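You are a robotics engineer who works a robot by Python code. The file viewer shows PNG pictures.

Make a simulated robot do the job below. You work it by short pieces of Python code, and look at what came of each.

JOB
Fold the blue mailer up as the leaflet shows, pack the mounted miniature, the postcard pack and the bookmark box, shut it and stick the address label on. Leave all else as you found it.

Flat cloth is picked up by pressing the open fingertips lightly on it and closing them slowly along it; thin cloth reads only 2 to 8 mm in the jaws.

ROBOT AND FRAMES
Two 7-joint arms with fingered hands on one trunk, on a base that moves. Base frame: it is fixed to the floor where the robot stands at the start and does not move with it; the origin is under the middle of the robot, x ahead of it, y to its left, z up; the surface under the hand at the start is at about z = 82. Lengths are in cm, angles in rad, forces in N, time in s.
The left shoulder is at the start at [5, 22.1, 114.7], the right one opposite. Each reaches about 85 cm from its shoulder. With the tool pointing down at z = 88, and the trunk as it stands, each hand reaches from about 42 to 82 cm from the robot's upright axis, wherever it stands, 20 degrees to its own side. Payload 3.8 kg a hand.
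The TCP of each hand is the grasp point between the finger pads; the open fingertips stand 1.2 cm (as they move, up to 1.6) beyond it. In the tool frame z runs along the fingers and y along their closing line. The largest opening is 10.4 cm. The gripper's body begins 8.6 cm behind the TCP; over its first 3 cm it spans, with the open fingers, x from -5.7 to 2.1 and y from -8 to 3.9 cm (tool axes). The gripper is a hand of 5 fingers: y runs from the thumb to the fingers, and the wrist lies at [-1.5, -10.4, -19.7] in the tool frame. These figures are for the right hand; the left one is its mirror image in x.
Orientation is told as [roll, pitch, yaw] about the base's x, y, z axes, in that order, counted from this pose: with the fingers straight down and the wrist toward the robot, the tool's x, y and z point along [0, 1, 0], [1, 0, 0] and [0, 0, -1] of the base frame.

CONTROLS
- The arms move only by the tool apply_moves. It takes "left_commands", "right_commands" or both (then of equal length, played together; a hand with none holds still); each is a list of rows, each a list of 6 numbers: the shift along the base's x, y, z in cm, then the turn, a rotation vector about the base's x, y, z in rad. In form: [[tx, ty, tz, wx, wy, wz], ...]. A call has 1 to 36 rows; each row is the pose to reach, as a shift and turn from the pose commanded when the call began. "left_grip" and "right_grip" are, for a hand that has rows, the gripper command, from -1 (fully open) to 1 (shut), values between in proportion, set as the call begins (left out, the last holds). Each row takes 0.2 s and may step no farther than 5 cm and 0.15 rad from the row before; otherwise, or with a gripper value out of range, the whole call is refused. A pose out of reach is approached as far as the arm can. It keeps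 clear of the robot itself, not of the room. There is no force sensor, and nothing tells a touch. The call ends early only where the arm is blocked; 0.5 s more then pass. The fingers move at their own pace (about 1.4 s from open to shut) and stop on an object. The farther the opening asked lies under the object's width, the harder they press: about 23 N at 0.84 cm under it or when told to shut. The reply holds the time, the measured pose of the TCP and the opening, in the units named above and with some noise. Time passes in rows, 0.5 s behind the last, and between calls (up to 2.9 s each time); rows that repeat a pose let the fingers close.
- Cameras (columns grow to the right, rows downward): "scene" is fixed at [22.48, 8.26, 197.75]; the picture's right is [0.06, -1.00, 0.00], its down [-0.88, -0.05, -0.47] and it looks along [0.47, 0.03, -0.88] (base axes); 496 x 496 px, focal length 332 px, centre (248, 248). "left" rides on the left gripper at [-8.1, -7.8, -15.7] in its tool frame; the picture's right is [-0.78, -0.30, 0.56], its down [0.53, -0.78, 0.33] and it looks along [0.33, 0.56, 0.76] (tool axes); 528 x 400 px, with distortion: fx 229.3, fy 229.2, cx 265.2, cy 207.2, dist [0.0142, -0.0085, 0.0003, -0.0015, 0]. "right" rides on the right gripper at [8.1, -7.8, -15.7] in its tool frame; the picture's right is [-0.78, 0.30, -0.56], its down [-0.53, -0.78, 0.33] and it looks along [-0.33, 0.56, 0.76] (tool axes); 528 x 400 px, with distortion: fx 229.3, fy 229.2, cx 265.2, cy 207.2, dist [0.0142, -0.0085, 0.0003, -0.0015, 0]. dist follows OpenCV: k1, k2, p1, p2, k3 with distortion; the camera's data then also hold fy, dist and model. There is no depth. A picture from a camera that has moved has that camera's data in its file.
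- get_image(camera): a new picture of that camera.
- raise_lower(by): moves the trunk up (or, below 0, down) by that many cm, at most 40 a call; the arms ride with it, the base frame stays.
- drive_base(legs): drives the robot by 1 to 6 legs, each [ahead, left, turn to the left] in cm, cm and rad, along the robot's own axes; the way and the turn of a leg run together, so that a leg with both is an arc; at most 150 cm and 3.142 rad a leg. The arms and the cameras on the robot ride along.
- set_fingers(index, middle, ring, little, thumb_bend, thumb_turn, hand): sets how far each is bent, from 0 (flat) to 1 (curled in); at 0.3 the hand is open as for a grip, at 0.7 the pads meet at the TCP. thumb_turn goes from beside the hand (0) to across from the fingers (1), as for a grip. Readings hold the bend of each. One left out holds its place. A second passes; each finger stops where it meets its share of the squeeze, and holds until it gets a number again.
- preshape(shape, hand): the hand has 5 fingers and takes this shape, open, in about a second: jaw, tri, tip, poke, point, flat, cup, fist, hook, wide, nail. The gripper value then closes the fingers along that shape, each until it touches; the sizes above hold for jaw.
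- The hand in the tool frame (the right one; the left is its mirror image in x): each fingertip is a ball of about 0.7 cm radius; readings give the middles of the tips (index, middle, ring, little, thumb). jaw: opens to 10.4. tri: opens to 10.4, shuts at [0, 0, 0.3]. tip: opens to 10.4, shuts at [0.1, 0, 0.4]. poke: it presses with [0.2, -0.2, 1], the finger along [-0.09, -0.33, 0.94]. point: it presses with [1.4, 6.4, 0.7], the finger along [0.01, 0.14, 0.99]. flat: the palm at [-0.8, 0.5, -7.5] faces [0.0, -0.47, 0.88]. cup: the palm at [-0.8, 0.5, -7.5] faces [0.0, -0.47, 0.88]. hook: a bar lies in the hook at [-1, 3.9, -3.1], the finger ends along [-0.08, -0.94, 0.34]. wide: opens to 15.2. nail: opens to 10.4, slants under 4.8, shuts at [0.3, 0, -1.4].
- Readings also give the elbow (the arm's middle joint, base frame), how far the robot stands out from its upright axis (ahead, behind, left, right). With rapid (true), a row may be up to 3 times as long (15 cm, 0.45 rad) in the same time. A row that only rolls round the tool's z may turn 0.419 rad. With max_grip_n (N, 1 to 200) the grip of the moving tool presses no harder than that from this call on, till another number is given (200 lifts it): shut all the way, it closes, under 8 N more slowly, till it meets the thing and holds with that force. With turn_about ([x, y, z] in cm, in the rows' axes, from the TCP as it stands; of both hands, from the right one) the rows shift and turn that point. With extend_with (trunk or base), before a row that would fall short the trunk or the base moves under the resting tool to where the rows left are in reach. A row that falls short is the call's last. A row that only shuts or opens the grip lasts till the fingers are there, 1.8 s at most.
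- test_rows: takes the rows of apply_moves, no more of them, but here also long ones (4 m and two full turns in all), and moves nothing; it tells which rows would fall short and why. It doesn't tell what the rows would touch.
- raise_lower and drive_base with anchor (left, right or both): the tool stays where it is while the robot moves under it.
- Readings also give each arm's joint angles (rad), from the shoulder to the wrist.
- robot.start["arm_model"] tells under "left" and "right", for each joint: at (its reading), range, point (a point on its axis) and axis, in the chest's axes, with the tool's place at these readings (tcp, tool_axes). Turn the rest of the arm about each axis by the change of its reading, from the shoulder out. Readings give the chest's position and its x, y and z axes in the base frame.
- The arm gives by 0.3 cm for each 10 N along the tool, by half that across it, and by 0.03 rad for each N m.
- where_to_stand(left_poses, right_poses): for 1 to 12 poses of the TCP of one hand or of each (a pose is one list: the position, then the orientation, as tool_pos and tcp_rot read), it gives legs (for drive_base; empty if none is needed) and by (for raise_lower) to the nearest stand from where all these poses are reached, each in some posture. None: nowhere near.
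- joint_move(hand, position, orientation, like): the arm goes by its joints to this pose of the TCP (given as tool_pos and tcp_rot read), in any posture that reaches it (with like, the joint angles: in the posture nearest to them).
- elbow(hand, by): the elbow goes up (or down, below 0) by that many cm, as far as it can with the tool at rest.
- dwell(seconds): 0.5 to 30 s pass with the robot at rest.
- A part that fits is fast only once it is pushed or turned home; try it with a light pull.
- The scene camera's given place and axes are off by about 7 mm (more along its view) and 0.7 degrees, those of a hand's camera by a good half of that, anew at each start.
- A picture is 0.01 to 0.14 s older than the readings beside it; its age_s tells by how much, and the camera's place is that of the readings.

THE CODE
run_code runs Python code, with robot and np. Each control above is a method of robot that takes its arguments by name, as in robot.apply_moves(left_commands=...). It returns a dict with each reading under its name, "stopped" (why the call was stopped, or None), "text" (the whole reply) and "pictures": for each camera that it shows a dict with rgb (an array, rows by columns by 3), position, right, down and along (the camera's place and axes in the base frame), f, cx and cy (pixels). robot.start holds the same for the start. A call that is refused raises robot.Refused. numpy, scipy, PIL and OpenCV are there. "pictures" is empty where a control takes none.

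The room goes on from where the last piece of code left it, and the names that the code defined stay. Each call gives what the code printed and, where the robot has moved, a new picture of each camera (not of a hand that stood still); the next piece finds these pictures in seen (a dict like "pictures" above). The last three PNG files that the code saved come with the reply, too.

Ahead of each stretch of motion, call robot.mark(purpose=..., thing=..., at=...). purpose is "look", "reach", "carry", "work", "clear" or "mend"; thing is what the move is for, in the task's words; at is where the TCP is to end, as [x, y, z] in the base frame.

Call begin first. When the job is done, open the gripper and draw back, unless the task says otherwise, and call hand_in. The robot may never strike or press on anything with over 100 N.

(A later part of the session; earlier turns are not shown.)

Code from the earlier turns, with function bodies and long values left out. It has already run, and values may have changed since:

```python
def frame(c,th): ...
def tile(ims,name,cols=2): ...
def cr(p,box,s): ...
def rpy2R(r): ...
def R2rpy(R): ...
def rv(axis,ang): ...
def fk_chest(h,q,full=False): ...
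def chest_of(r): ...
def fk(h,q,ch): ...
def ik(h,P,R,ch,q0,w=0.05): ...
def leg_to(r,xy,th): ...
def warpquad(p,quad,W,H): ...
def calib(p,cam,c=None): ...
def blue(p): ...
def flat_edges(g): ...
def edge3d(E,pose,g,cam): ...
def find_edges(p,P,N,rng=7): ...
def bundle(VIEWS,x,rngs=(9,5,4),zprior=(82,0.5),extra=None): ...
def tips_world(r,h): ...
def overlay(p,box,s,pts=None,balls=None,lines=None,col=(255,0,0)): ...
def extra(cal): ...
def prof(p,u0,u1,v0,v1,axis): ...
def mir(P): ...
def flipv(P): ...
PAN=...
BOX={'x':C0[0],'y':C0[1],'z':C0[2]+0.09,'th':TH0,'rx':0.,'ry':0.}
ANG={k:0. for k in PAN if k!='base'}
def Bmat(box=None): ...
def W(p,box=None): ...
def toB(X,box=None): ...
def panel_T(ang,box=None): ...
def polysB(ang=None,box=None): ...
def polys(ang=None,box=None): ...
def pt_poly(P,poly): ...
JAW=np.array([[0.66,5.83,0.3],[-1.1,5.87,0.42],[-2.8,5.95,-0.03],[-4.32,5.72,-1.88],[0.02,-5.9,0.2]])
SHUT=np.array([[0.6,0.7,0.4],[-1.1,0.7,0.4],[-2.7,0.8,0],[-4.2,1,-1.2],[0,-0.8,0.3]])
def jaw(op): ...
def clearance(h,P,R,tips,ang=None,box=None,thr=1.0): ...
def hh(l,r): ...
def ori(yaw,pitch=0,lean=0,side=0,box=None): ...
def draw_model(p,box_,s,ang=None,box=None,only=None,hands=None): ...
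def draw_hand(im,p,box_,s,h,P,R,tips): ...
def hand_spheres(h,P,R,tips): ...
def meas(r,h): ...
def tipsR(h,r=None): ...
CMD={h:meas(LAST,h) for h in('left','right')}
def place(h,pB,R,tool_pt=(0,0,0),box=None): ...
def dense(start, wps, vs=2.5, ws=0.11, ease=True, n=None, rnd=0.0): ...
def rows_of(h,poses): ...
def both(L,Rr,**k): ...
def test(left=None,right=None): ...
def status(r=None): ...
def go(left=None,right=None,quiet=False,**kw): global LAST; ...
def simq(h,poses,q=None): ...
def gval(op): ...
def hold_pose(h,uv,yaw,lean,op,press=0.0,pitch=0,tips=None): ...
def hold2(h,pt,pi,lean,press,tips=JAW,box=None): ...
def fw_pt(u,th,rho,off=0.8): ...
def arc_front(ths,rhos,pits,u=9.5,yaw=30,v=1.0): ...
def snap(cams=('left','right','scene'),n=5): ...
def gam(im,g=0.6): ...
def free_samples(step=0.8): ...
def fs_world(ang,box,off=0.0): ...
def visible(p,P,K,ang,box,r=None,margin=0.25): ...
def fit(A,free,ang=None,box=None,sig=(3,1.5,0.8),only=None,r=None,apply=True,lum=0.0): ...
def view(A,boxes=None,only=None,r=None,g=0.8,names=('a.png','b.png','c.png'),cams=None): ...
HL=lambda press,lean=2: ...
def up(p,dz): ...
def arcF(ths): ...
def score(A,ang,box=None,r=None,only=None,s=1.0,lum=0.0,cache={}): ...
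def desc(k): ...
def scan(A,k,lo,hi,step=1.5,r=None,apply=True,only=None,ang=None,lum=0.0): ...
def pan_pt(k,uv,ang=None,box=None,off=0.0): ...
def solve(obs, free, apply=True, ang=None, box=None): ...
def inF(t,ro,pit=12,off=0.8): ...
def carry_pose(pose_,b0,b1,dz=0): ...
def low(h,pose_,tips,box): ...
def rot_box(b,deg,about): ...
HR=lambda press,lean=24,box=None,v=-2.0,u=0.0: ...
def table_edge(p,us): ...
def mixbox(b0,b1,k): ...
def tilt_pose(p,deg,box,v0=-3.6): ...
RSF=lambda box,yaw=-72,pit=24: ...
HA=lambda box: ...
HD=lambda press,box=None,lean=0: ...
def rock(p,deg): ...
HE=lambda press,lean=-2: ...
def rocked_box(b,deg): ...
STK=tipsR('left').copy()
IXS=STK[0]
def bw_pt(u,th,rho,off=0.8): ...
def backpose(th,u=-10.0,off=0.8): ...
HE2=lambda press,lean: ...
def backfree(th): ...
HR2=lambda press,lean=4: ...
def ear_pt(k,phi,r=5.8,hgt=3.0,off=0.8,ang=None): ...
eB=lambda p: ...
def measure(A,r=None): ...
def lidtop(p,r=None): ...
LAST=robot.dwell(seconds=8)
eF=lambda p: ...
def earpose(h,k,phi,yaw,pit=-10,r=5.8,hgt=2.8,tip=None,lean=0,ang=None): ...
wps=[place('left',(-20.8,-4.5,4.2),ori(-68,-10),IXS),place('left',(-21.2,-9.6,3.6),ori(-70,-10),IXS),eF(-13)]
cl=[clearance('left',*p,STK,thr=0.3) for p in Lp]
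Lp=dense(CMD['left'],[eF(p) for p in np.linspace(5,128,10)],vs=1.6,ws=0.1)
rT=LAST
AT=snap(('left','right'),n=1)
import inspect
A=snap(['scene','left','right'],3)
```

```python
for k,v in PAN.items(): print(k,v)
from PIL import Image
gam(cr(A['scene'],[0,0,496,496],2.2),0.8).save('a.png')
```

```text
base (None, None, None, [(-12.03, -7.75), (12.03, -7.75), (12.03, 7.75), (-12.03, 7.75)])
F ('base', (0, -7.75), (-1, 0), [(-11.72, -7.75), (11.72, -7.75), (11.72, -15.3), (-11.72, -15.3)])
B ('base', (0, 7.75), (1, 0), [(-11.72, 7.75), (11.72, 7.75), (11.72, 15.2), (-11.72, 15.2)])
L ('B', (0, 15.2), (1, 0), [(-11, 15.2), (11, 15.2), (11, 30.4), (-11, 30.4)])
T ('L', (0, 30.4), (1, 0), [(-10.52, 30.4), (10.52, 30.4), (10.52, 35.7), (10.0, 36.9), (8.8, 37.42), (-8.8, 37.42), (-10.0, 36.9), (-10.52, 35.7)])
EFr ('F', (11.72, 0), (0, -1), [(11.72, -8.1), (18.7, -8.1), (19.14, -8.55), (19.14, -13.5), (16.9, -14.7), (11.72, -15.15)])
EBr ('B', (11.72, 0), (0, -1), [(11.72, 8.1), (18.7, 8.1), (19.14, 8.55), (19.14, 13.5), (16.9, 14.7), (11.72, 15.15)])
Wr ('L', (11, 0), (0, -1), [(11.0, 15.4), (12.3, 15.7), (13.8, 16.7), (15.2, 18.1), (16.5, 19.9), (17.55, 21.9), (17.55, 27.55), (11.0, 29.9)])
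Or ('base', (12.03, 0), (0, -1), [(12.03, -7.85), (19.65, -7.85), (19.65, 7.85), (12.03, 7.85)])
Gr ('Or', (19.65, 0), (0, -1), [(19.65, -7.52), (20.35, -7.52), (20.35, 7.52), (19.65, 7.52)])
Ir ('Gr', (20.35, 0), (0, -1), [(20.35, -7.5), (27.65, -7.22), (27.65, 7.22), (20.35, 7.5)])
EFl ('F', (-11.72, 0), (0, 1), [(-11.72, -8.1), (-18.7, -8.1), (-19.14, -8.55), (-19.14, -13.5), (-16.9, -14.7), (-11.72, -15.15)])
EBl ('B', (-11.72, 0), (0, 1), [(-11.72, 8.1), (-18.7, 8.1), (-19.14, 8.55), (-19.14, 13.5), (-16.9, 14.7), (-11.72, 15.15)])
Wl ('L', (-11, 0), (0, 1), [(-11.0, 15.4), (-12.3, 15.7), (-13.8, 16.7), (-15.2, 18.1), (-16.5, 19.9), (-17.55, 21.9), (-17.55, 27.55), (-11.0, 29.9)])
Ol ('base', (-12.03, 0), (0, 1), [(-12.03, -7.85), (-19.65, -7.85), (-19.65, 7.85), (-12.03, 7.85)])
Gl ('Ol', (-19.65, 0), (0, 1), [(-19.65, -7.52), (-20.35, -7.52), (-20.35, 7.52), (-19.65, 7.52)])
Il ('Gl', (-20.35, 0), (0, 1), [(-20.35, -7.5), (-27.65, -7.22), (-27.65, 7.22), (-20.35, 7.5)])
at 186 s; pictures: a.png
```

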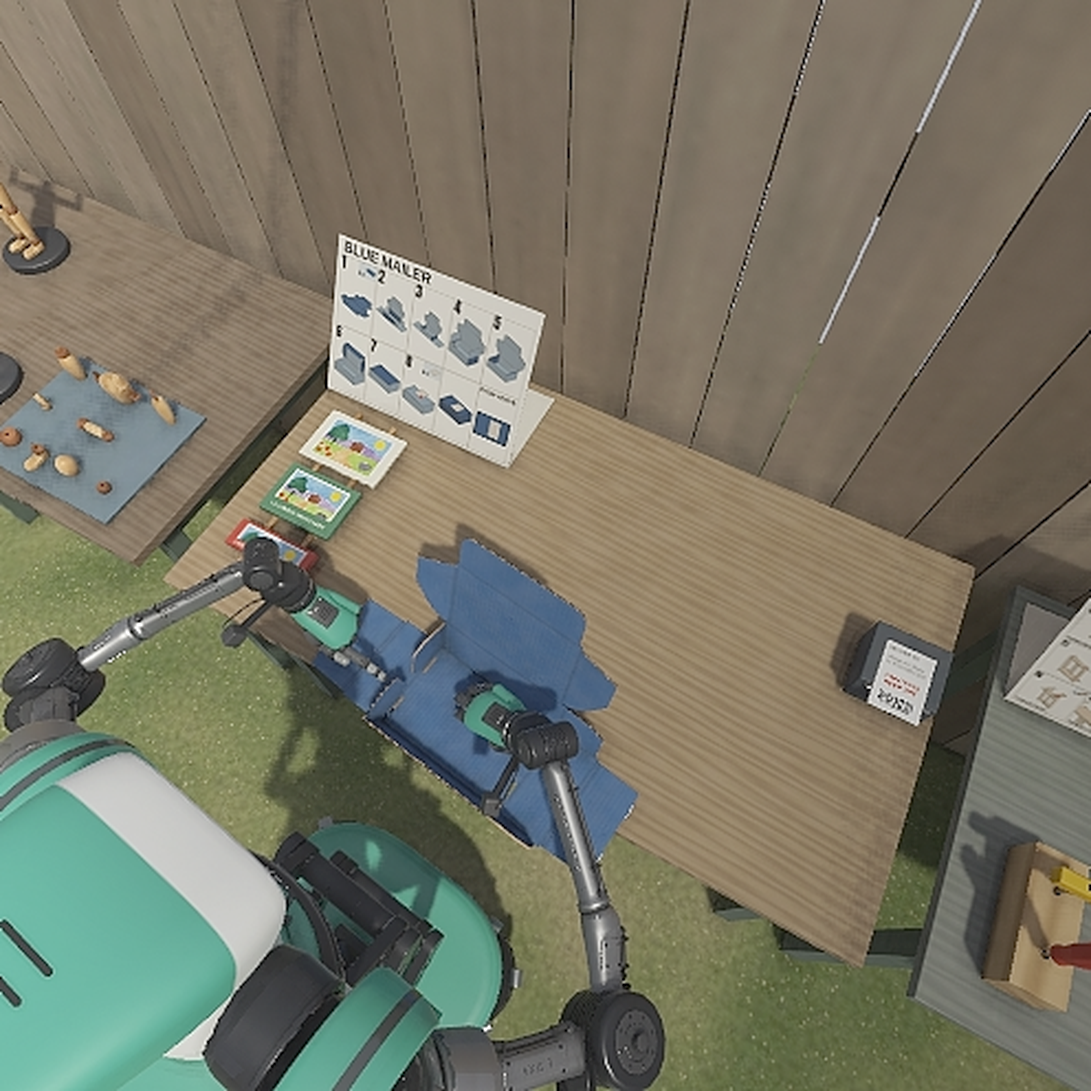

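```python
def chk(h,path,tips,ang=None,box=None,thr=0.8,skip=()):
    out={}
    for i,p in enumerate(path):
        tp=tips(i) if callable(tips) else tips; an=ang(i) if callable(ang) else ang
        for k,v in clearance(h,p[0],p[1],tp,an,box,thr).items():
            if k[0] in skip: continue
            if k not in out or v<out[k][0]: out[k]=(v,i)
    return out
print(hold2('right',(9.7,0.8),(-2.0,0.2),4,0.25)[1].round(2))
HL2=lambda press,lean=4,du=0: hold2('left',(-9.2+du,0.8),(2.5+du,0.2),lean,press)
for lean in (4,-4):
    p=HL2(0.25,lean); print(lean,toB(p[0]).round(1),(Bmat().T@p[1]).round(2).tolist(),clearance('left',*p,JAW,thr=1.5),simq('left',[p]))
print((Bmat().T@CMD['right'][1]).round(2).tolist())
eBr=lambda p: earpose('right','EBr',p,np.interp(p,[0,30,90],[95,90,62]),ang=dict(ANG,B=np.interp(p,[0,60,130],[76,78,73])))
eFr=lambda p: earpose('right','EFr',p,np.interp(p,[0,90,130],[72,80,88]),hgt=2.6,ang=dict(ANG,F=np.interp(p,[0,60,130],[82,85,78])))
for p in (-13,0,30,60,90,110,128):
    q=eBr(p); print('B',p,toB(q[0]).round(1),clearance('right',*q,STK,dict(ANG,EBr=max(p,0),B=np.interp(p,[0,60,130],[76,78,73])),thr=0.8),hh((*HL2(0.25),JAW),(*q,STK)),simq('right',[q]))
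for p in (-13,0,30,60,90,110,128):
    q=eFr(p); print('F',p,toB(q[0]).round(1),clearance('right',*q,STK,dict(ANG,EBr=90,EFr=max(p,0),F=np.interp(p,[0,60,130],[82,85,78])),thr=0.8),hh((*HL2(0.25),JAW),(*q,STK)),simq('right',[q]))
```

```text
[[-0.84  0.54  0.06]
 [ 0.54  0.84 -0.03]
 [-0.07  0.01 -1.  ]]
4 [-3.3  0.8  0.8] [[-0.0, 1.0, 0.01], [1.0, 0.0, 0.07], [0.07, 0.01, -1.0]] {('base', 'index'): -0.25, ('base', 'middle'): -0.25, ('base', 'ring'): 0.32, ('base', 'thumb'): -0.25, ('tbl', 'index'): -0.08, ('tbl', 'middle'): -0.08, ('tbl', 'ring'): 0.49, ('tbl', 'thumb'): -0.08} (array([ 0.7 ,  0.49, -0.71,  1.84,  1.17, -1.39, -0.76]), np.float64(0.0))
-4 [-3.3  0.9  0.8] [[-0.0, 1.0, 0.0], [1.0, 0.0, -0.07], [-0.07, 0.0, -1.0]] {('base', 'index'): -0.25, ('base', 'middle'): -0.49, ('base', 'ring'): -0.16, ('base', 'thumb'): -0.25, ('tbl', 'index'): -0.08, ('tbl', 'middle'): -0.32, ('tbl', 'ring'): 0.01, ('tbl', 'thumb'): -0.08} (array([ 0.77,  0.46, -0.74,  1.72,  1.27, -1.45, -0.74]), np.float64(0.0))
[[-0.01, -1.0, -0.01], [-1.0, 0.01, 0.07], [-0.07, 0.01, -1.0]]
B -13 [27.  12.4  1.4] {('EBr', 'index'): 0.63} (14.4, 'little', 'index') (array([ 1.1 ,  0.77, -0.85,  1.19,  1.54, -1.56, -1.38]), np.float64(0.0))
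B 0 [27.3 11.2  1.7] {('EBr', 'index'): -0.46} (14.3, 'little', 'index') (array([ 1.07,  0.81, -0.84,  1.27,  1.56, -1.55, -1.35]), np.float64(0.0))
B 30 [27.1  7.4  2.4] {('EBr', 'index'): 0.02} (13.3, 'ring', 'index') (array([ 0.96,  0.96, -0.8 ,  1.52,  1.6 , -1.48, -1.18]), np.float64(0.0))
B 60 [25.2  2.5  2.9] {('EBr', 'index'): 0.02} (11.1, 'middle', 'index') (array([ 0.83,  1.15, -0.77,  1.84,  1.59, -1.28, -0.81]), np.float64(0.0))
B 90 [21.8 -0.8  3.3] {('EBr', 'index'): 0.02} (8.2, 'middle', 'index') (array([ 0.64,  1.2 , -0.64,  2.08,  1.42, -1.2 , -0.4 ]), np.float64(0.0))
B 110 [19.8 -0.7  3.4] {('EBr', 'index'): 0.02} (6.2, 'middle', 'index') (array([ 0.76,  1.17, -0.76,  2.08,  1.39, -1.19, -0.33]), np.float64(0.0))
B 128 [18.1  0.1  3.3] {('EBr', 'index'): 0.02} (4.6, 'ring', 'index') (array([ 0.81,  1.11, -0.81,  2.06,  1.35, -1.21, -0.29]), np.float64(0.0))
F -13 [ 27.  -12.2   1.5] {} (16.7, 'index', 'index') (array([-0.26,  0.73,  0.35,  2.34,  1.25, -1.65, -0.84]), np.float64(0.0))
F 0 [ 27.3 -10.9   1.7] {('EFr', 'index'): 0.02} (16.3, 'index', 'index') (array([-0.21,  0.77,  0.32,  2.3 ,  1.27, -1.63, -0.84]), np.float64(0.0))
F 30 [27.  -7.4  2. ] {('EFr', 'index'): 0.02} (14.6, 'middle', 'index') (array([-0.07,  0.99,  0.14,  2.18,  1.39, -1.49, -0.81]), np.float64(0.0))
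F 60 [25.2 -4.4  2.2] {('EFr', 'index'): 0.02} (11.9, 'middle', 'index') (array([ 0.68,  1.41, -0.78,  2.09,  1.67, -1.1 , -0.79]), np.float64(0.0))
F 90 [22.5 -3.   2.6] {('EFr', 'index'): 0.02} (8.9, 'middle', 'index') (array([ 0.7 ,  1.25, -0.73,  2.06,  1.58, -1.21, -0.75]), np.float64(0.0))
F 110 [20.5 -2.5  2.8] {('EFr', 'index'): 0.02} (7.1, 'middle', 'index') (array([ 0.8 ,  1.19, -0.82,  2.04,  1.57, -1.25, -0.77]), np.float64(0.0))
F 128 [18.7 -2.6  2.8] {('EFr', 'index'): 0.02} (6.1, 'middle', 'index') (array([ 0.82,  1.13, -0.83,  2.04,  1.55, -1.3 , -0.79]), np.float64(0.0))
at 186 s; pictures: none, as the robot has not moved
```

```python
HL=HL2(0.25,4)
L1=[(CMD['left'][0]+[0,0,5.5],CMD['left'][1]), place('left',(-15,0,11.5),ori(-88,-2)), (W((-6.0,0.8,11.0)),HL[1])]
R1=[up(CMD['right'],3.0), place('right',(15,1,5),ori(90,-2,2)), place('right',(30.5,5,4.5),ori(93,-8))]
a,b=both(L1,R1,vs=3.2)
print(len(a),chk('left',a,STK,thr=1.2),chk('right',b[2:],JAW,thr=1.2),min(hh((*x,STK),(*y,JAW)) for x,y in zip(a,b)))
print(clearance('left',*a[-1],JAW,thr=2.5))
test(a,b)
L2=[(W((-3.3,0.8,8.5)),HL[1]),(*up(HL,1.2),2.5),(*HL,0.6)]
e0=eBr(-13)
R2=[(e0[0]+Bmat()@[3.8,0.2,0.6],e0[1]),e0]
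a2=dense(a[-1],L2); b2=dense(b[-1],R2,n=len(a2))
print(len(a2),chk('left',a2,JAW,thr=1.2,skip=('base','tbl')),chk('right',b2,STK,thr=1.2))
```

```text
11 {} {('EBr', 'little'): (1.16, 6)} (11.9, 'index', 'middle')
{}
TEST every row is in reach
left fingertips at the last pose, as now bent (base frame): [[48.9, 20.1, 95.4], [56.1, 27.8, 98.8], [57.5, 27.3, 99.3], [58.5, 26.7, 99.9], [51.9, 25.9, 95.6]]
right fingertips at the last pose, as now bent (base frame): [[41.5, -0.4, 85.4], [43.0, -1.1, 85.2], [44.6, -1.8, 85.6], [45.8, -2.7, 87.6], [36.4, -10.5, 87.2]]
8 {} {('EBr', 'index'): (0.42, 7)}
at 189 s; pictures: scene
```

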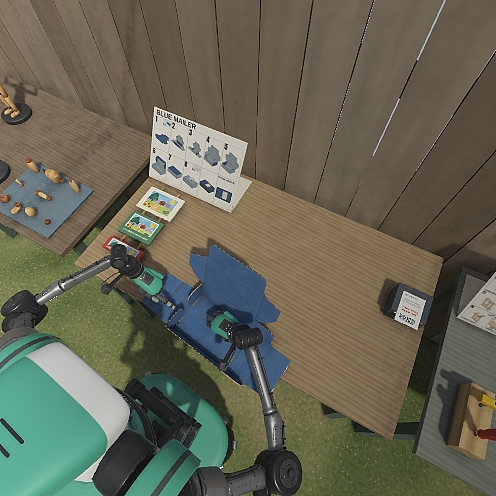

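```python
robot.mark(purpose='reach',thing='blue mailer: left hand to hold the base, right hand to the right rear ear',at=[float(x) for x in HL[0]])
go(a,b,quiet=True)
LAST=robot.preshape(shape='jaw',hand='left')
LAST=robot.preshape(shape='point',hand='right')
LAST=robot.set_fingers(index=0,hand='right')
status()
A=snap(n=3)
fit(A,['pose','F','B','L','EFl','EBl'],r=LAST)
view(A,r=LAST)
```

```text
NOTE ["left joints allow a turn about the tool's z of: [2.618, -1.745]", "right joints allow a turn about the tool's z of: [3.665, -2.094]"]
left tcpB [-6.06  0.86 10.92] err [-0.06  0.06 -0.08] [ 0.003  0.    -0.001] w 9.57 jaw q [0.85, 0.536, -0.607, 1.946, 1.321, -1.569, -0.637] elb [-37. -20.  15.]
   tipsB [[-0.15, 0.33, 10.66], [-0.13, 2.0, 10.62], [-0.12, 3.58, 11.04], [-0.39, 5.02, 13.26], [-11.93, 0.89, 10.72]]
   tips [[-0.57, 5.9, 0.29], [1.1, 5.92, 0.45], [2.7, 5.94, 0.14], [4.3, 5.7, -1.97], [0.03, -5.88, 0.13]] [0.31, 0.3, 0.3, 0.3, 0.35, 0.97]
right tcpB [30.52  5.    4.52] err [0.02 0.   0.02] [-0.001  0.003  0.004] w 4.17 fingers q [0.913, 1.08, -0.726, 1.566, 1.712, -1.527, -1.279] elb [ 46. -25.  23.]
   tipsB [[21.99, 3.49, 4.56], [30.45, 5.95, 10.19], [30.55, 7.55, 10.92], [30.32, 8.7, 11.21], [27.3, 3.06, 6.74]]
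   tips [[1.03, 8.52, -1.22], [-0.95, -0.75, -5.62], [-2.54, -1.04, -6.32], [-3.7, -0.92, -6.63], [1.76, 2.99, -2.66]] [0.1, 1.0, 1.0, 1.0, 0.98, 0.86]
t 195.2 stopped None chest [16.31, 45.95, 115.21]
fit {'x': 51.19, 'y': 22.72, 'th': -0.57, 'F': 78.65, 'B': 73.62, 'L': -0.94, 'EFl': 89.29, 'EBl': 89.33} th deg -32.64 score 47.5
at 197 s; pictures: scene, right, left, a.png, b.png, c.png
```

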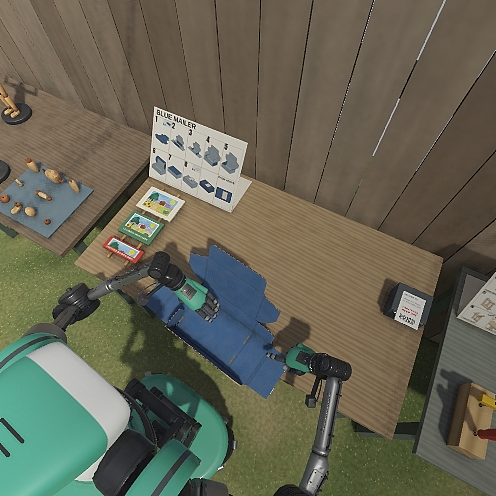

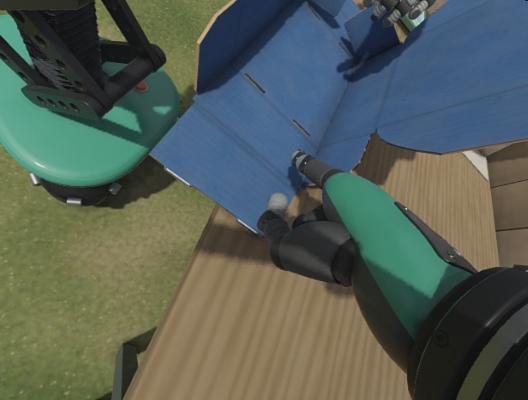

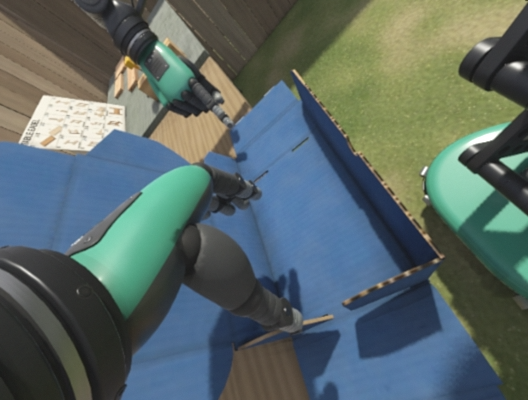

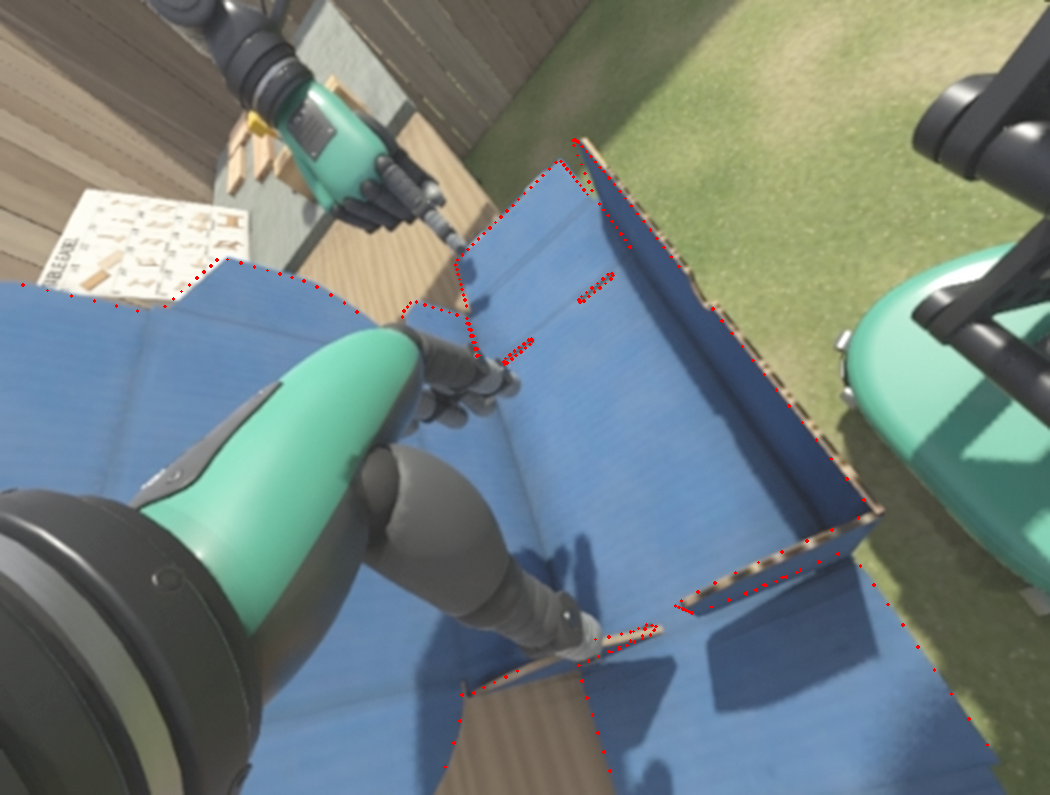

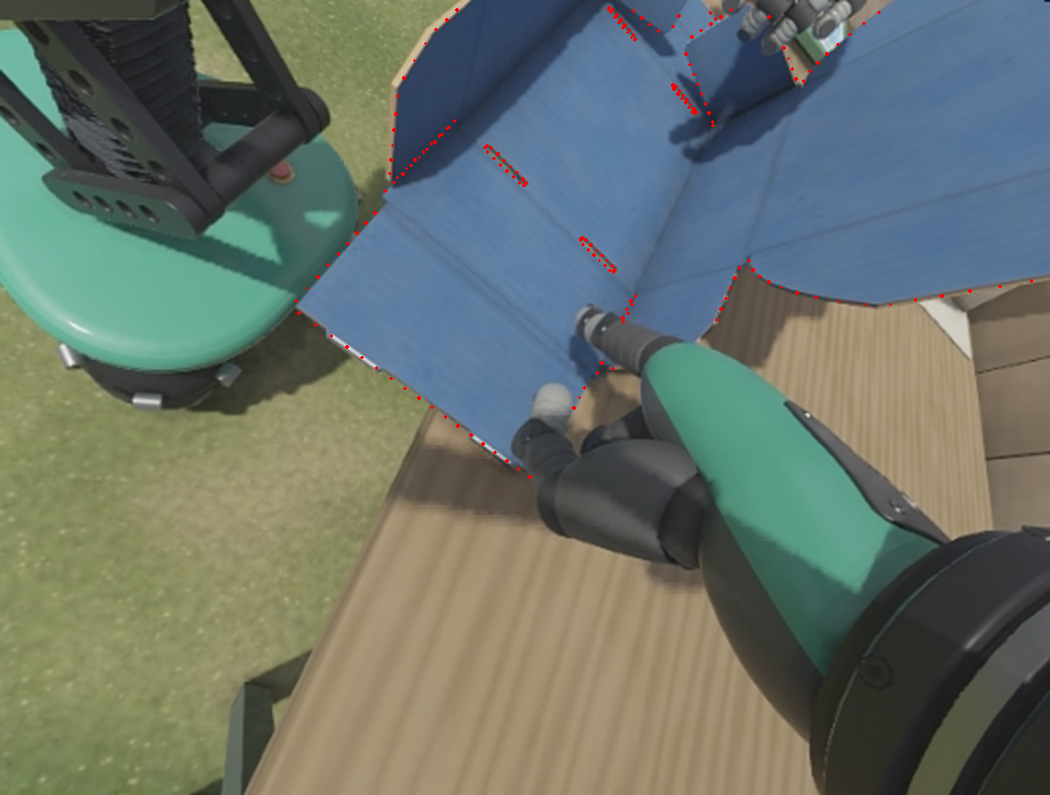

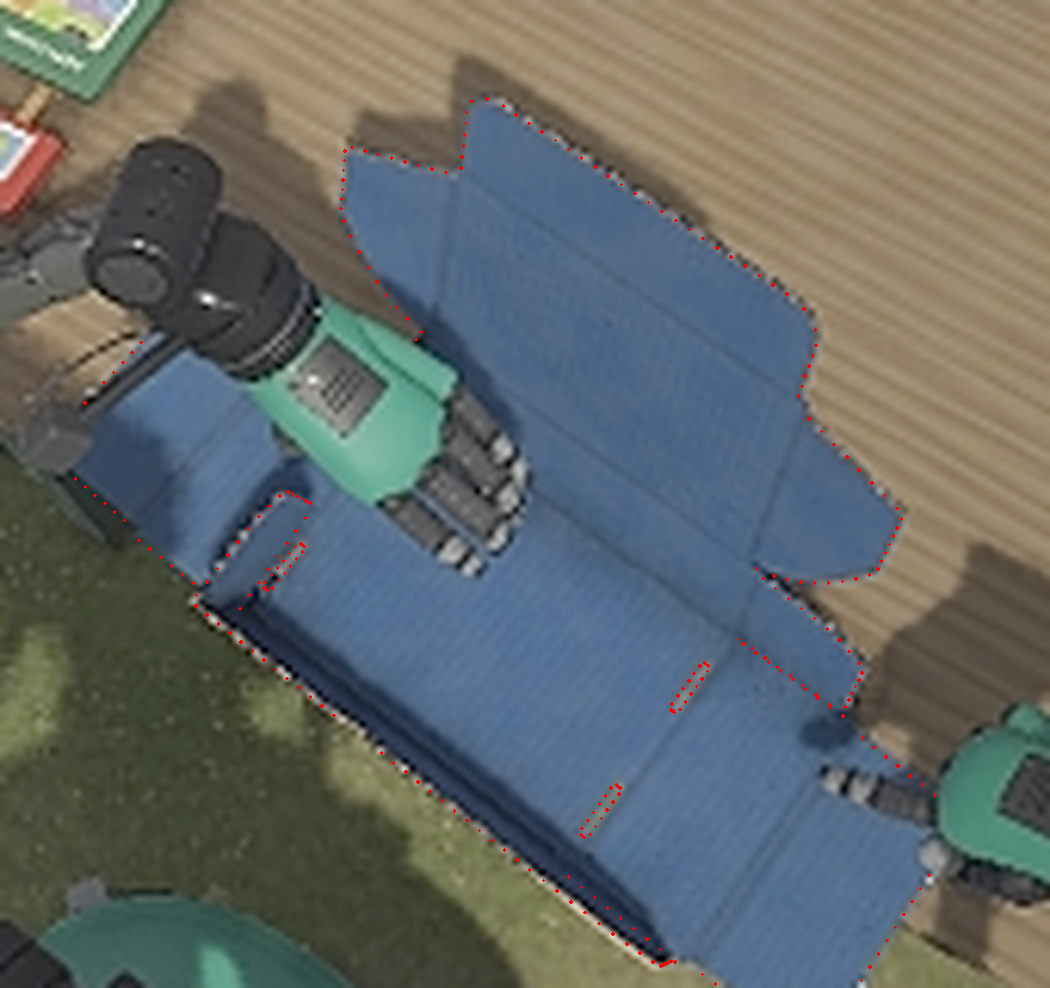

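```python
HL=HL2(0.25,4); e0=eBr(-15)
L2=[(W((-3.3,0.8,8.5)),HL[1]),(*up(HL,1.2),2.5),(*HL,0.6)]
R2=[(e0[0]+Bmat()@[3.8,0.2,0.6],e0[1]),e0]
a2=dense(CMD['left'],L2); b2=dense(CMD['right'],R2,n=len(a2))
go(a2,b2)
tp=tipsR('right')
print(np.linalg.norm(tp[0]-IXS))
if np.linalg.norm(tp[0]-IXS)<0.4:
    arc=dense(CMD['right'],[eBr(p) for p in (0,15,30,45,60,75,90,105,118,128)],vs=1.5,ws=0.1)
    back=dense(arc[-1],[eBr(105),eBr(80),earpose('right','EBr',66,75)],vs=2.0)
    print(len(arc),len(back))
    robot.mark(purpose='work',thing='right rear ear of the mailer',at=[float(x) for x in back[-1][0]])
    go(None,arc+[arc[-1]]+back)
    A=snap(n=3)
    scan(A,'EBr',60,120,r=LAST)
    fit(A,['pose','F','B','L','EBr'],r=LAST)
    view(A,r=LAST)
```

```text
NOTE ["left joints allow a turn about the tool's z of: [2.618, -2.443]", "right joints allow a turn about the tool's z of: [2.793, -1.745]"]
left tcpB [-3.24  0.81  1.21] err [ 0.08 -0.01  0.4 ] [ 0.005 -0.011  0.006] w 9.45 jaw q [0.71, 0.503, -0.723, 1.857, 1.18, -1.372, -0.749] elb [-36. -23.  12.]
   tipsB [[2.67, 0.31, 1.01], [2.62, 1.97, 1.14], [2.67, 3.56, 1.4], [2.37, 5.0, 3.62], [-9.26, 0.78, 0.94]]
   tips [[-0.57, 5.9, 0.29], [1.09, 5.87, 0.28], [2.7, 5.94, 0.14], [4.3, 5.7, -1.97], [0.01, -6.02, 0.13]] [0.31, 0.3, 0.3, 0.3, 0.35, 0.97]
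right tcpB [26.88 12.55  1.39] err [-0.01 -0.08  0.02] [-0.003  0.001 -0.003] w 5.11 fingers q [1.089, 0.763, -0.817, 1.194, 1.524, -1.573, -1.372] elb [ 40. -18.  21.]
   tipsB [[17.09, 10.53, 2.18], [26.57, 13.49, 7.05], [26.61, 15.09, 7.78], [26.34, 16.24, 8.06], [23.64, 10.52, 3.5]]
   tips [[1.19, 9.64, -2.49], [-0.95, -0.75, -5.62], [-2.54, -1.04, -6.32], [-3.7, -0.92, -6.63], [1.76, 2.99, -2.66]] [0.0, 1.0, 1.0, 1.0, 0.98, 0.86]
t 201.4 stopped None chest [16.2, 45.92, 115.3]
0.05477225575051646
15 6
NOTE ["right joints allow a turn about the tool's z of: [2.094, -2.618]"]
left tcpB [-3.29  0.85  1.29] err [0.03 0.03 0.48] [ 0.008 -0.006  0.006] w 9.17 jaw q [0.716, 0.503, -0.723, 1.861, 1.18, -1.379, -0.745] elb [-35. -22.  12.]
   tipsB [[2.62, 0.35, 1.06], [2.62, 1.96, 1.08], [2.63, 3.6, 1.46], [2.33, 5.03, 3.68], [-9.01, 0.78, 1.13]]
   tips [[-0.57, 5.9, 0.29], [1.04, 5.91, 0.39], [2.7, 5.94, 0.14], [4.3, 5.7, -1.97], [-0.02, -5.72, 0.05]] [0.31, 0.3, 0.3, 0.3, 0.38, 0.97]
right tcpB [24.79  2.4   3.31] err [0.1  0.09 0.02] [0.003 0.005 0.002] w 5.27 fingers q [0.787, 1.162, -0.721, 1.873, 1.58, -1.285, -0.777] elb [ 47. -27.  24.]
   tipsB [[14.72, 3.83, 4.3], [24.83, 3.36, 8.97], [25.4, 4.85, 9.72], [25.53, 6.01, 10.0], [21.06, 1.56, 5.42]]
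   tips [[1.2, 9.79, -2.68], [-0.95, -0.75, -5.62], [-2.54, -1.04, -6.32], [-3.7, -0.92, -6.63], [1.76, 2.99, -2.66]] [0.0, 1.0, 1.0, 1.0, 0.98, 0.86]
t 206.5 stopped None chest [16.16, 45.79, 115.17]
EBr [(85.5, 0.049), (66.0, 0.013)]
fit {'x': 51.15, 'y': 22.7, 'th': -0.565, 'F': 77.95, 'B': 72.65, 'L': -2.43, 'EBr': 86.09} th deg -32.39 score 41.53
at 208 s; pictures: scene, right, left, a.png, b.png, c.png
```

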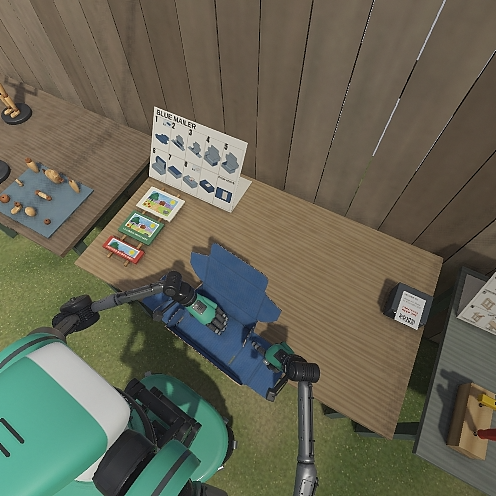

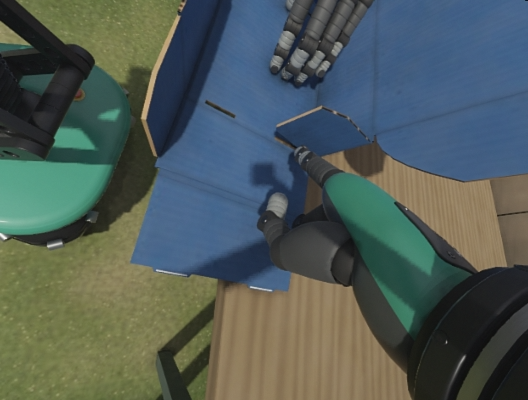

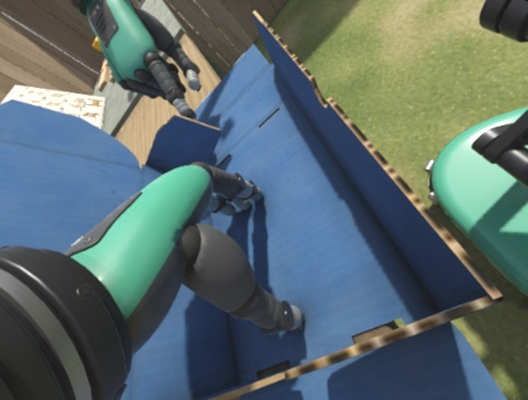

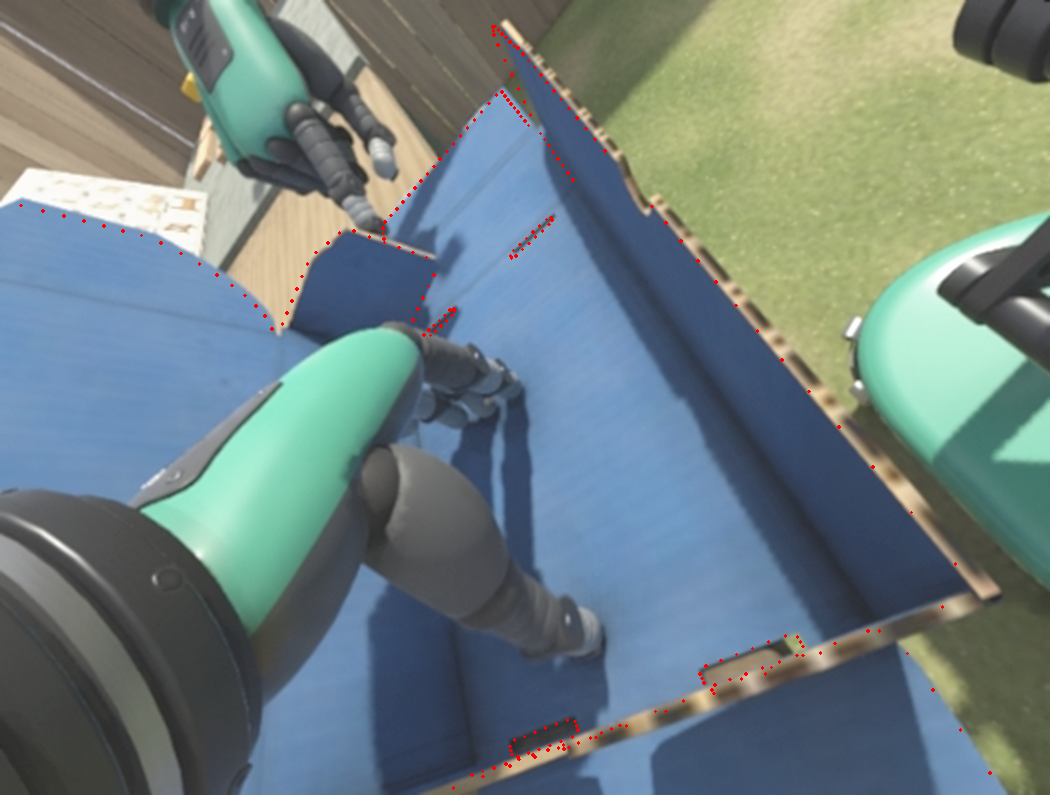

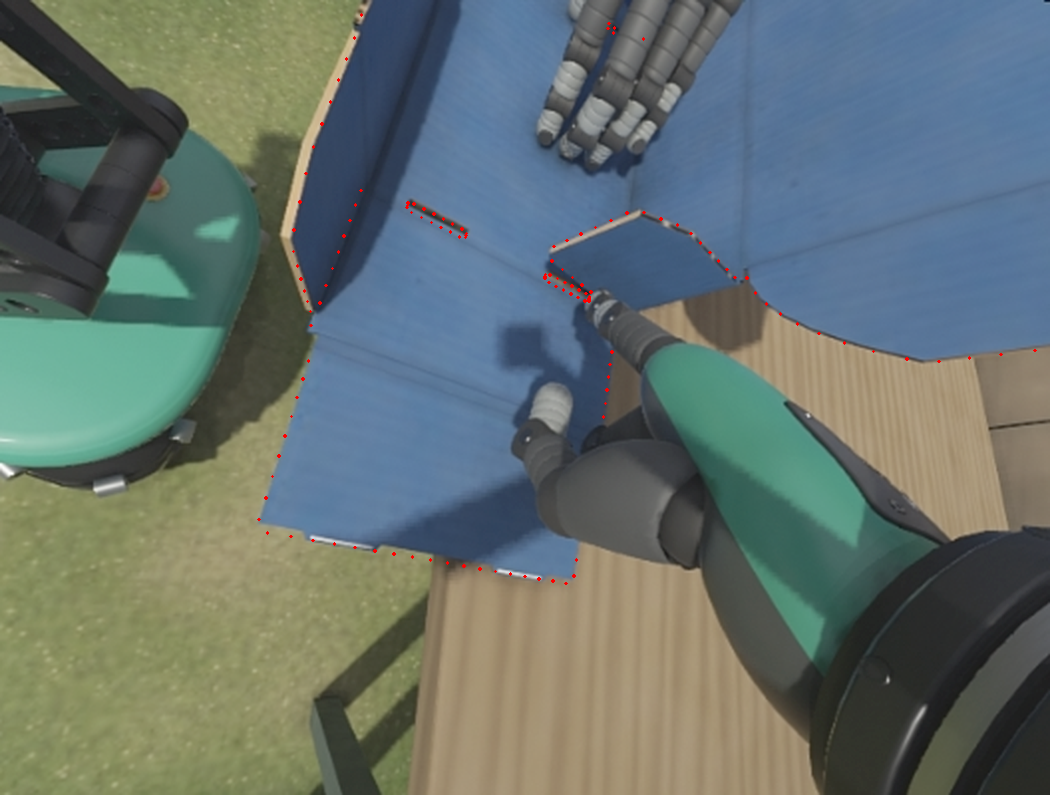

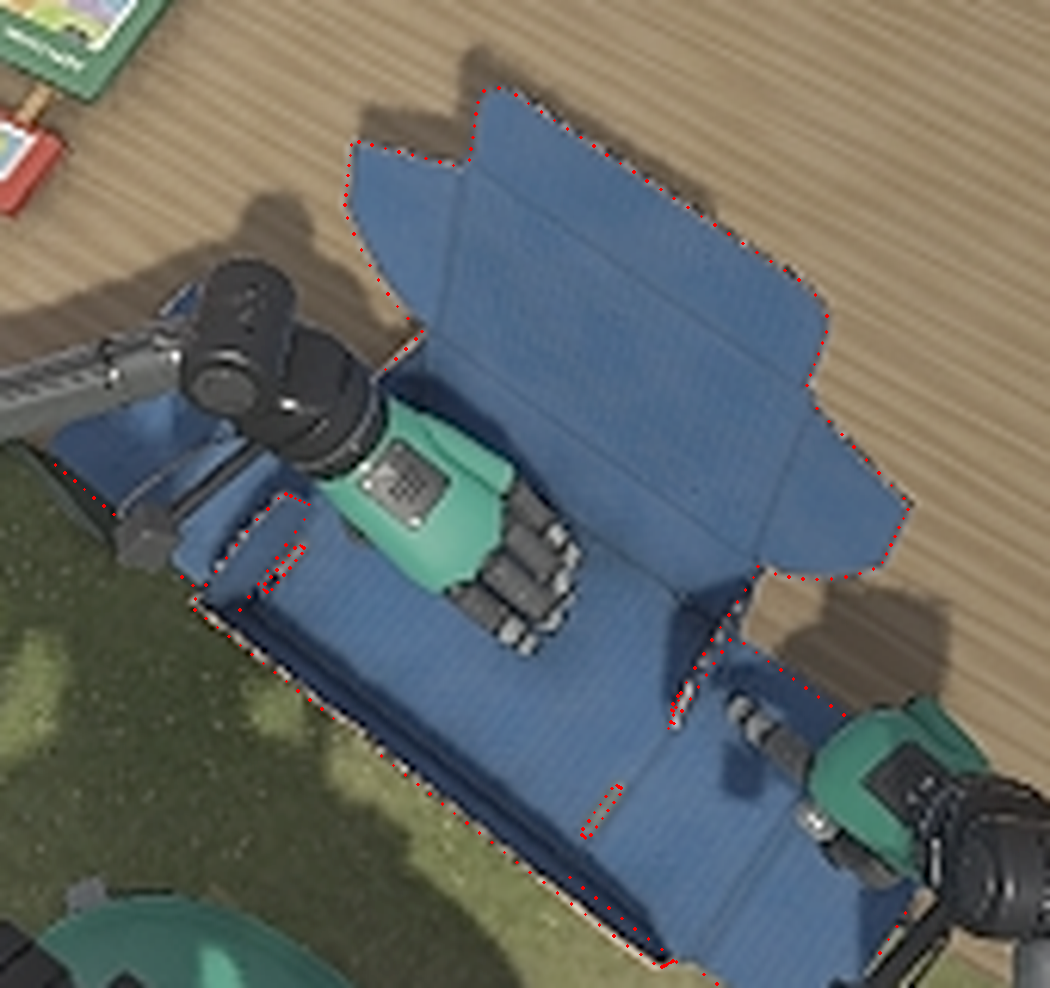

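```python
e0=eFr(-15)
tipB=toB(e0[0]+e0[1]@IXS); print(tipB)
R2=[place('right',(20.0,-2,3.8),ori(74,-10),IXS),place('right',(21.0,-8.0,3.0),ori(72,-10),IXS),place('right',(20.6,-10.4,2.5),ori(72,-10),IXS),e0]
b=dense(CMD['right'],R2,vs=2.8)
print(len(b),chk('right',dense(CMD['right'],R2,vs=0.5),STK,thr=1.2))
arc=dense(b[-1],[eFr(p) for p in (0,15,30,45,60,75,90,105,118,129)],vs=1.5,ws=0.1)
back=dense(arc[-1],[eFr(105),eFr(80),eFr(64)],vs=2.0)
t=robot.test_rows(right_commands=rows_of('right',b+arc)); print(t['text'][:200])
if 'every row is in reach' in t['text']:
    robot.mark(purpose='reach',thing='right front ear of the mailer',at=[float(x) for x in b[-1][0]])
    go(None,b,quiet=True)
    robot.mark(purpose='work',thing='right front ear of the mailer',at=[float(x) for x in back[-1][0]])
    go(None,arc+[arc[-1]]+back)
    A=snap(n=3)
    scan(A,'EFr',60,120,r=LAST)
    fit(A,['pose','F','B','EFr','EBr'],r=LAST)
    view(A,r=LAST)
```

```text
[ 17.115 -10.364   2.258]
9 {('EFr', 'index'): (1.01, 30)}
every row is in reach
right fingertips at the last pose, as now bent (base frame): [[43.7, 17.3, 85.6], [40.0, 8.0, 90.5], [41.1, 7.0, 91.1], [42.1, 6.4, 91.5], [39.4, 12.2, 86.9]]
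NOTE ["right joints allow a turn about the tool's z of: [0.349, -3.142]"]
NOTE ["right joints allow a turn about the tool's z of: [2.094, -2.793]"]
left tcpB [-3.29  0.88  1.31] err [0.06 0.01 0.5 ] [ 0.008 -0.006  0.004] w 9.29 jaw q [0.705, 0.492, -0.712, 1.857, 1.169, -1.388, -0.75] elb [-35. -22.  11.]
   tipsB [[2.62, 0.34, 1.08], [2.62, 1.96, 1.1], [2.64, 3.59, 1.48], [2.36, 5.03, 3.7], [-9.03, 0.94, 0.94]]
   tips [[-0.57, 5.9, 0.29], [1.04, 5.91, 0.39], [2.7, 5.94, 0.14], [4.3, 5.7, -1.97], [0.05, -5.75, 0.27]] [0.31, 0.3, 0.3, 0.3, 0.38, 0.97]
right tcpB [24.86 -4.22  2.29] err [-0.05 -0.07  0.04] [ 0.005 -0.002 -0.001] w 5.34 fingers q [0.59, 1.384, -0.665, 2.096, 1.649, -1.124, -0.792] elb [ 49. -32.  27.]
   tipsB [[14.64, -3.2, 3.28], [24.83, -3.27, 7.96], [25.33, -1.76, 8.7], [25.41, -0.59, 8.99], [21.16, -5.22, 4.38]]
   tips [[1.18, 9.88, -2.76], [-0.95, -0.75, -5.62], [-2.54, -1.04, -6.32], [-3.7, -0.92, -6.63], [1.76, 2.99, -2.66]] [0.0, 1.0, 1.0, 1.0, 0.98, 0.86]
t 216.7 stopped None chest [16.03, 45.94, 115.2]
EFr [(87.0, 0.032), (117.0, 0.012), (66.0, 0.009)]
fit {'x': 51.1, 'y': 22.69, 'th': -0.565, 'F': 81.17, 'B': 72.6, 'EFr': 88.23, 'EBr': 86.49} th deg -32.4 score 40.54
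at 218 s; pictures: scene, right, a.png, b.png, c.png
```

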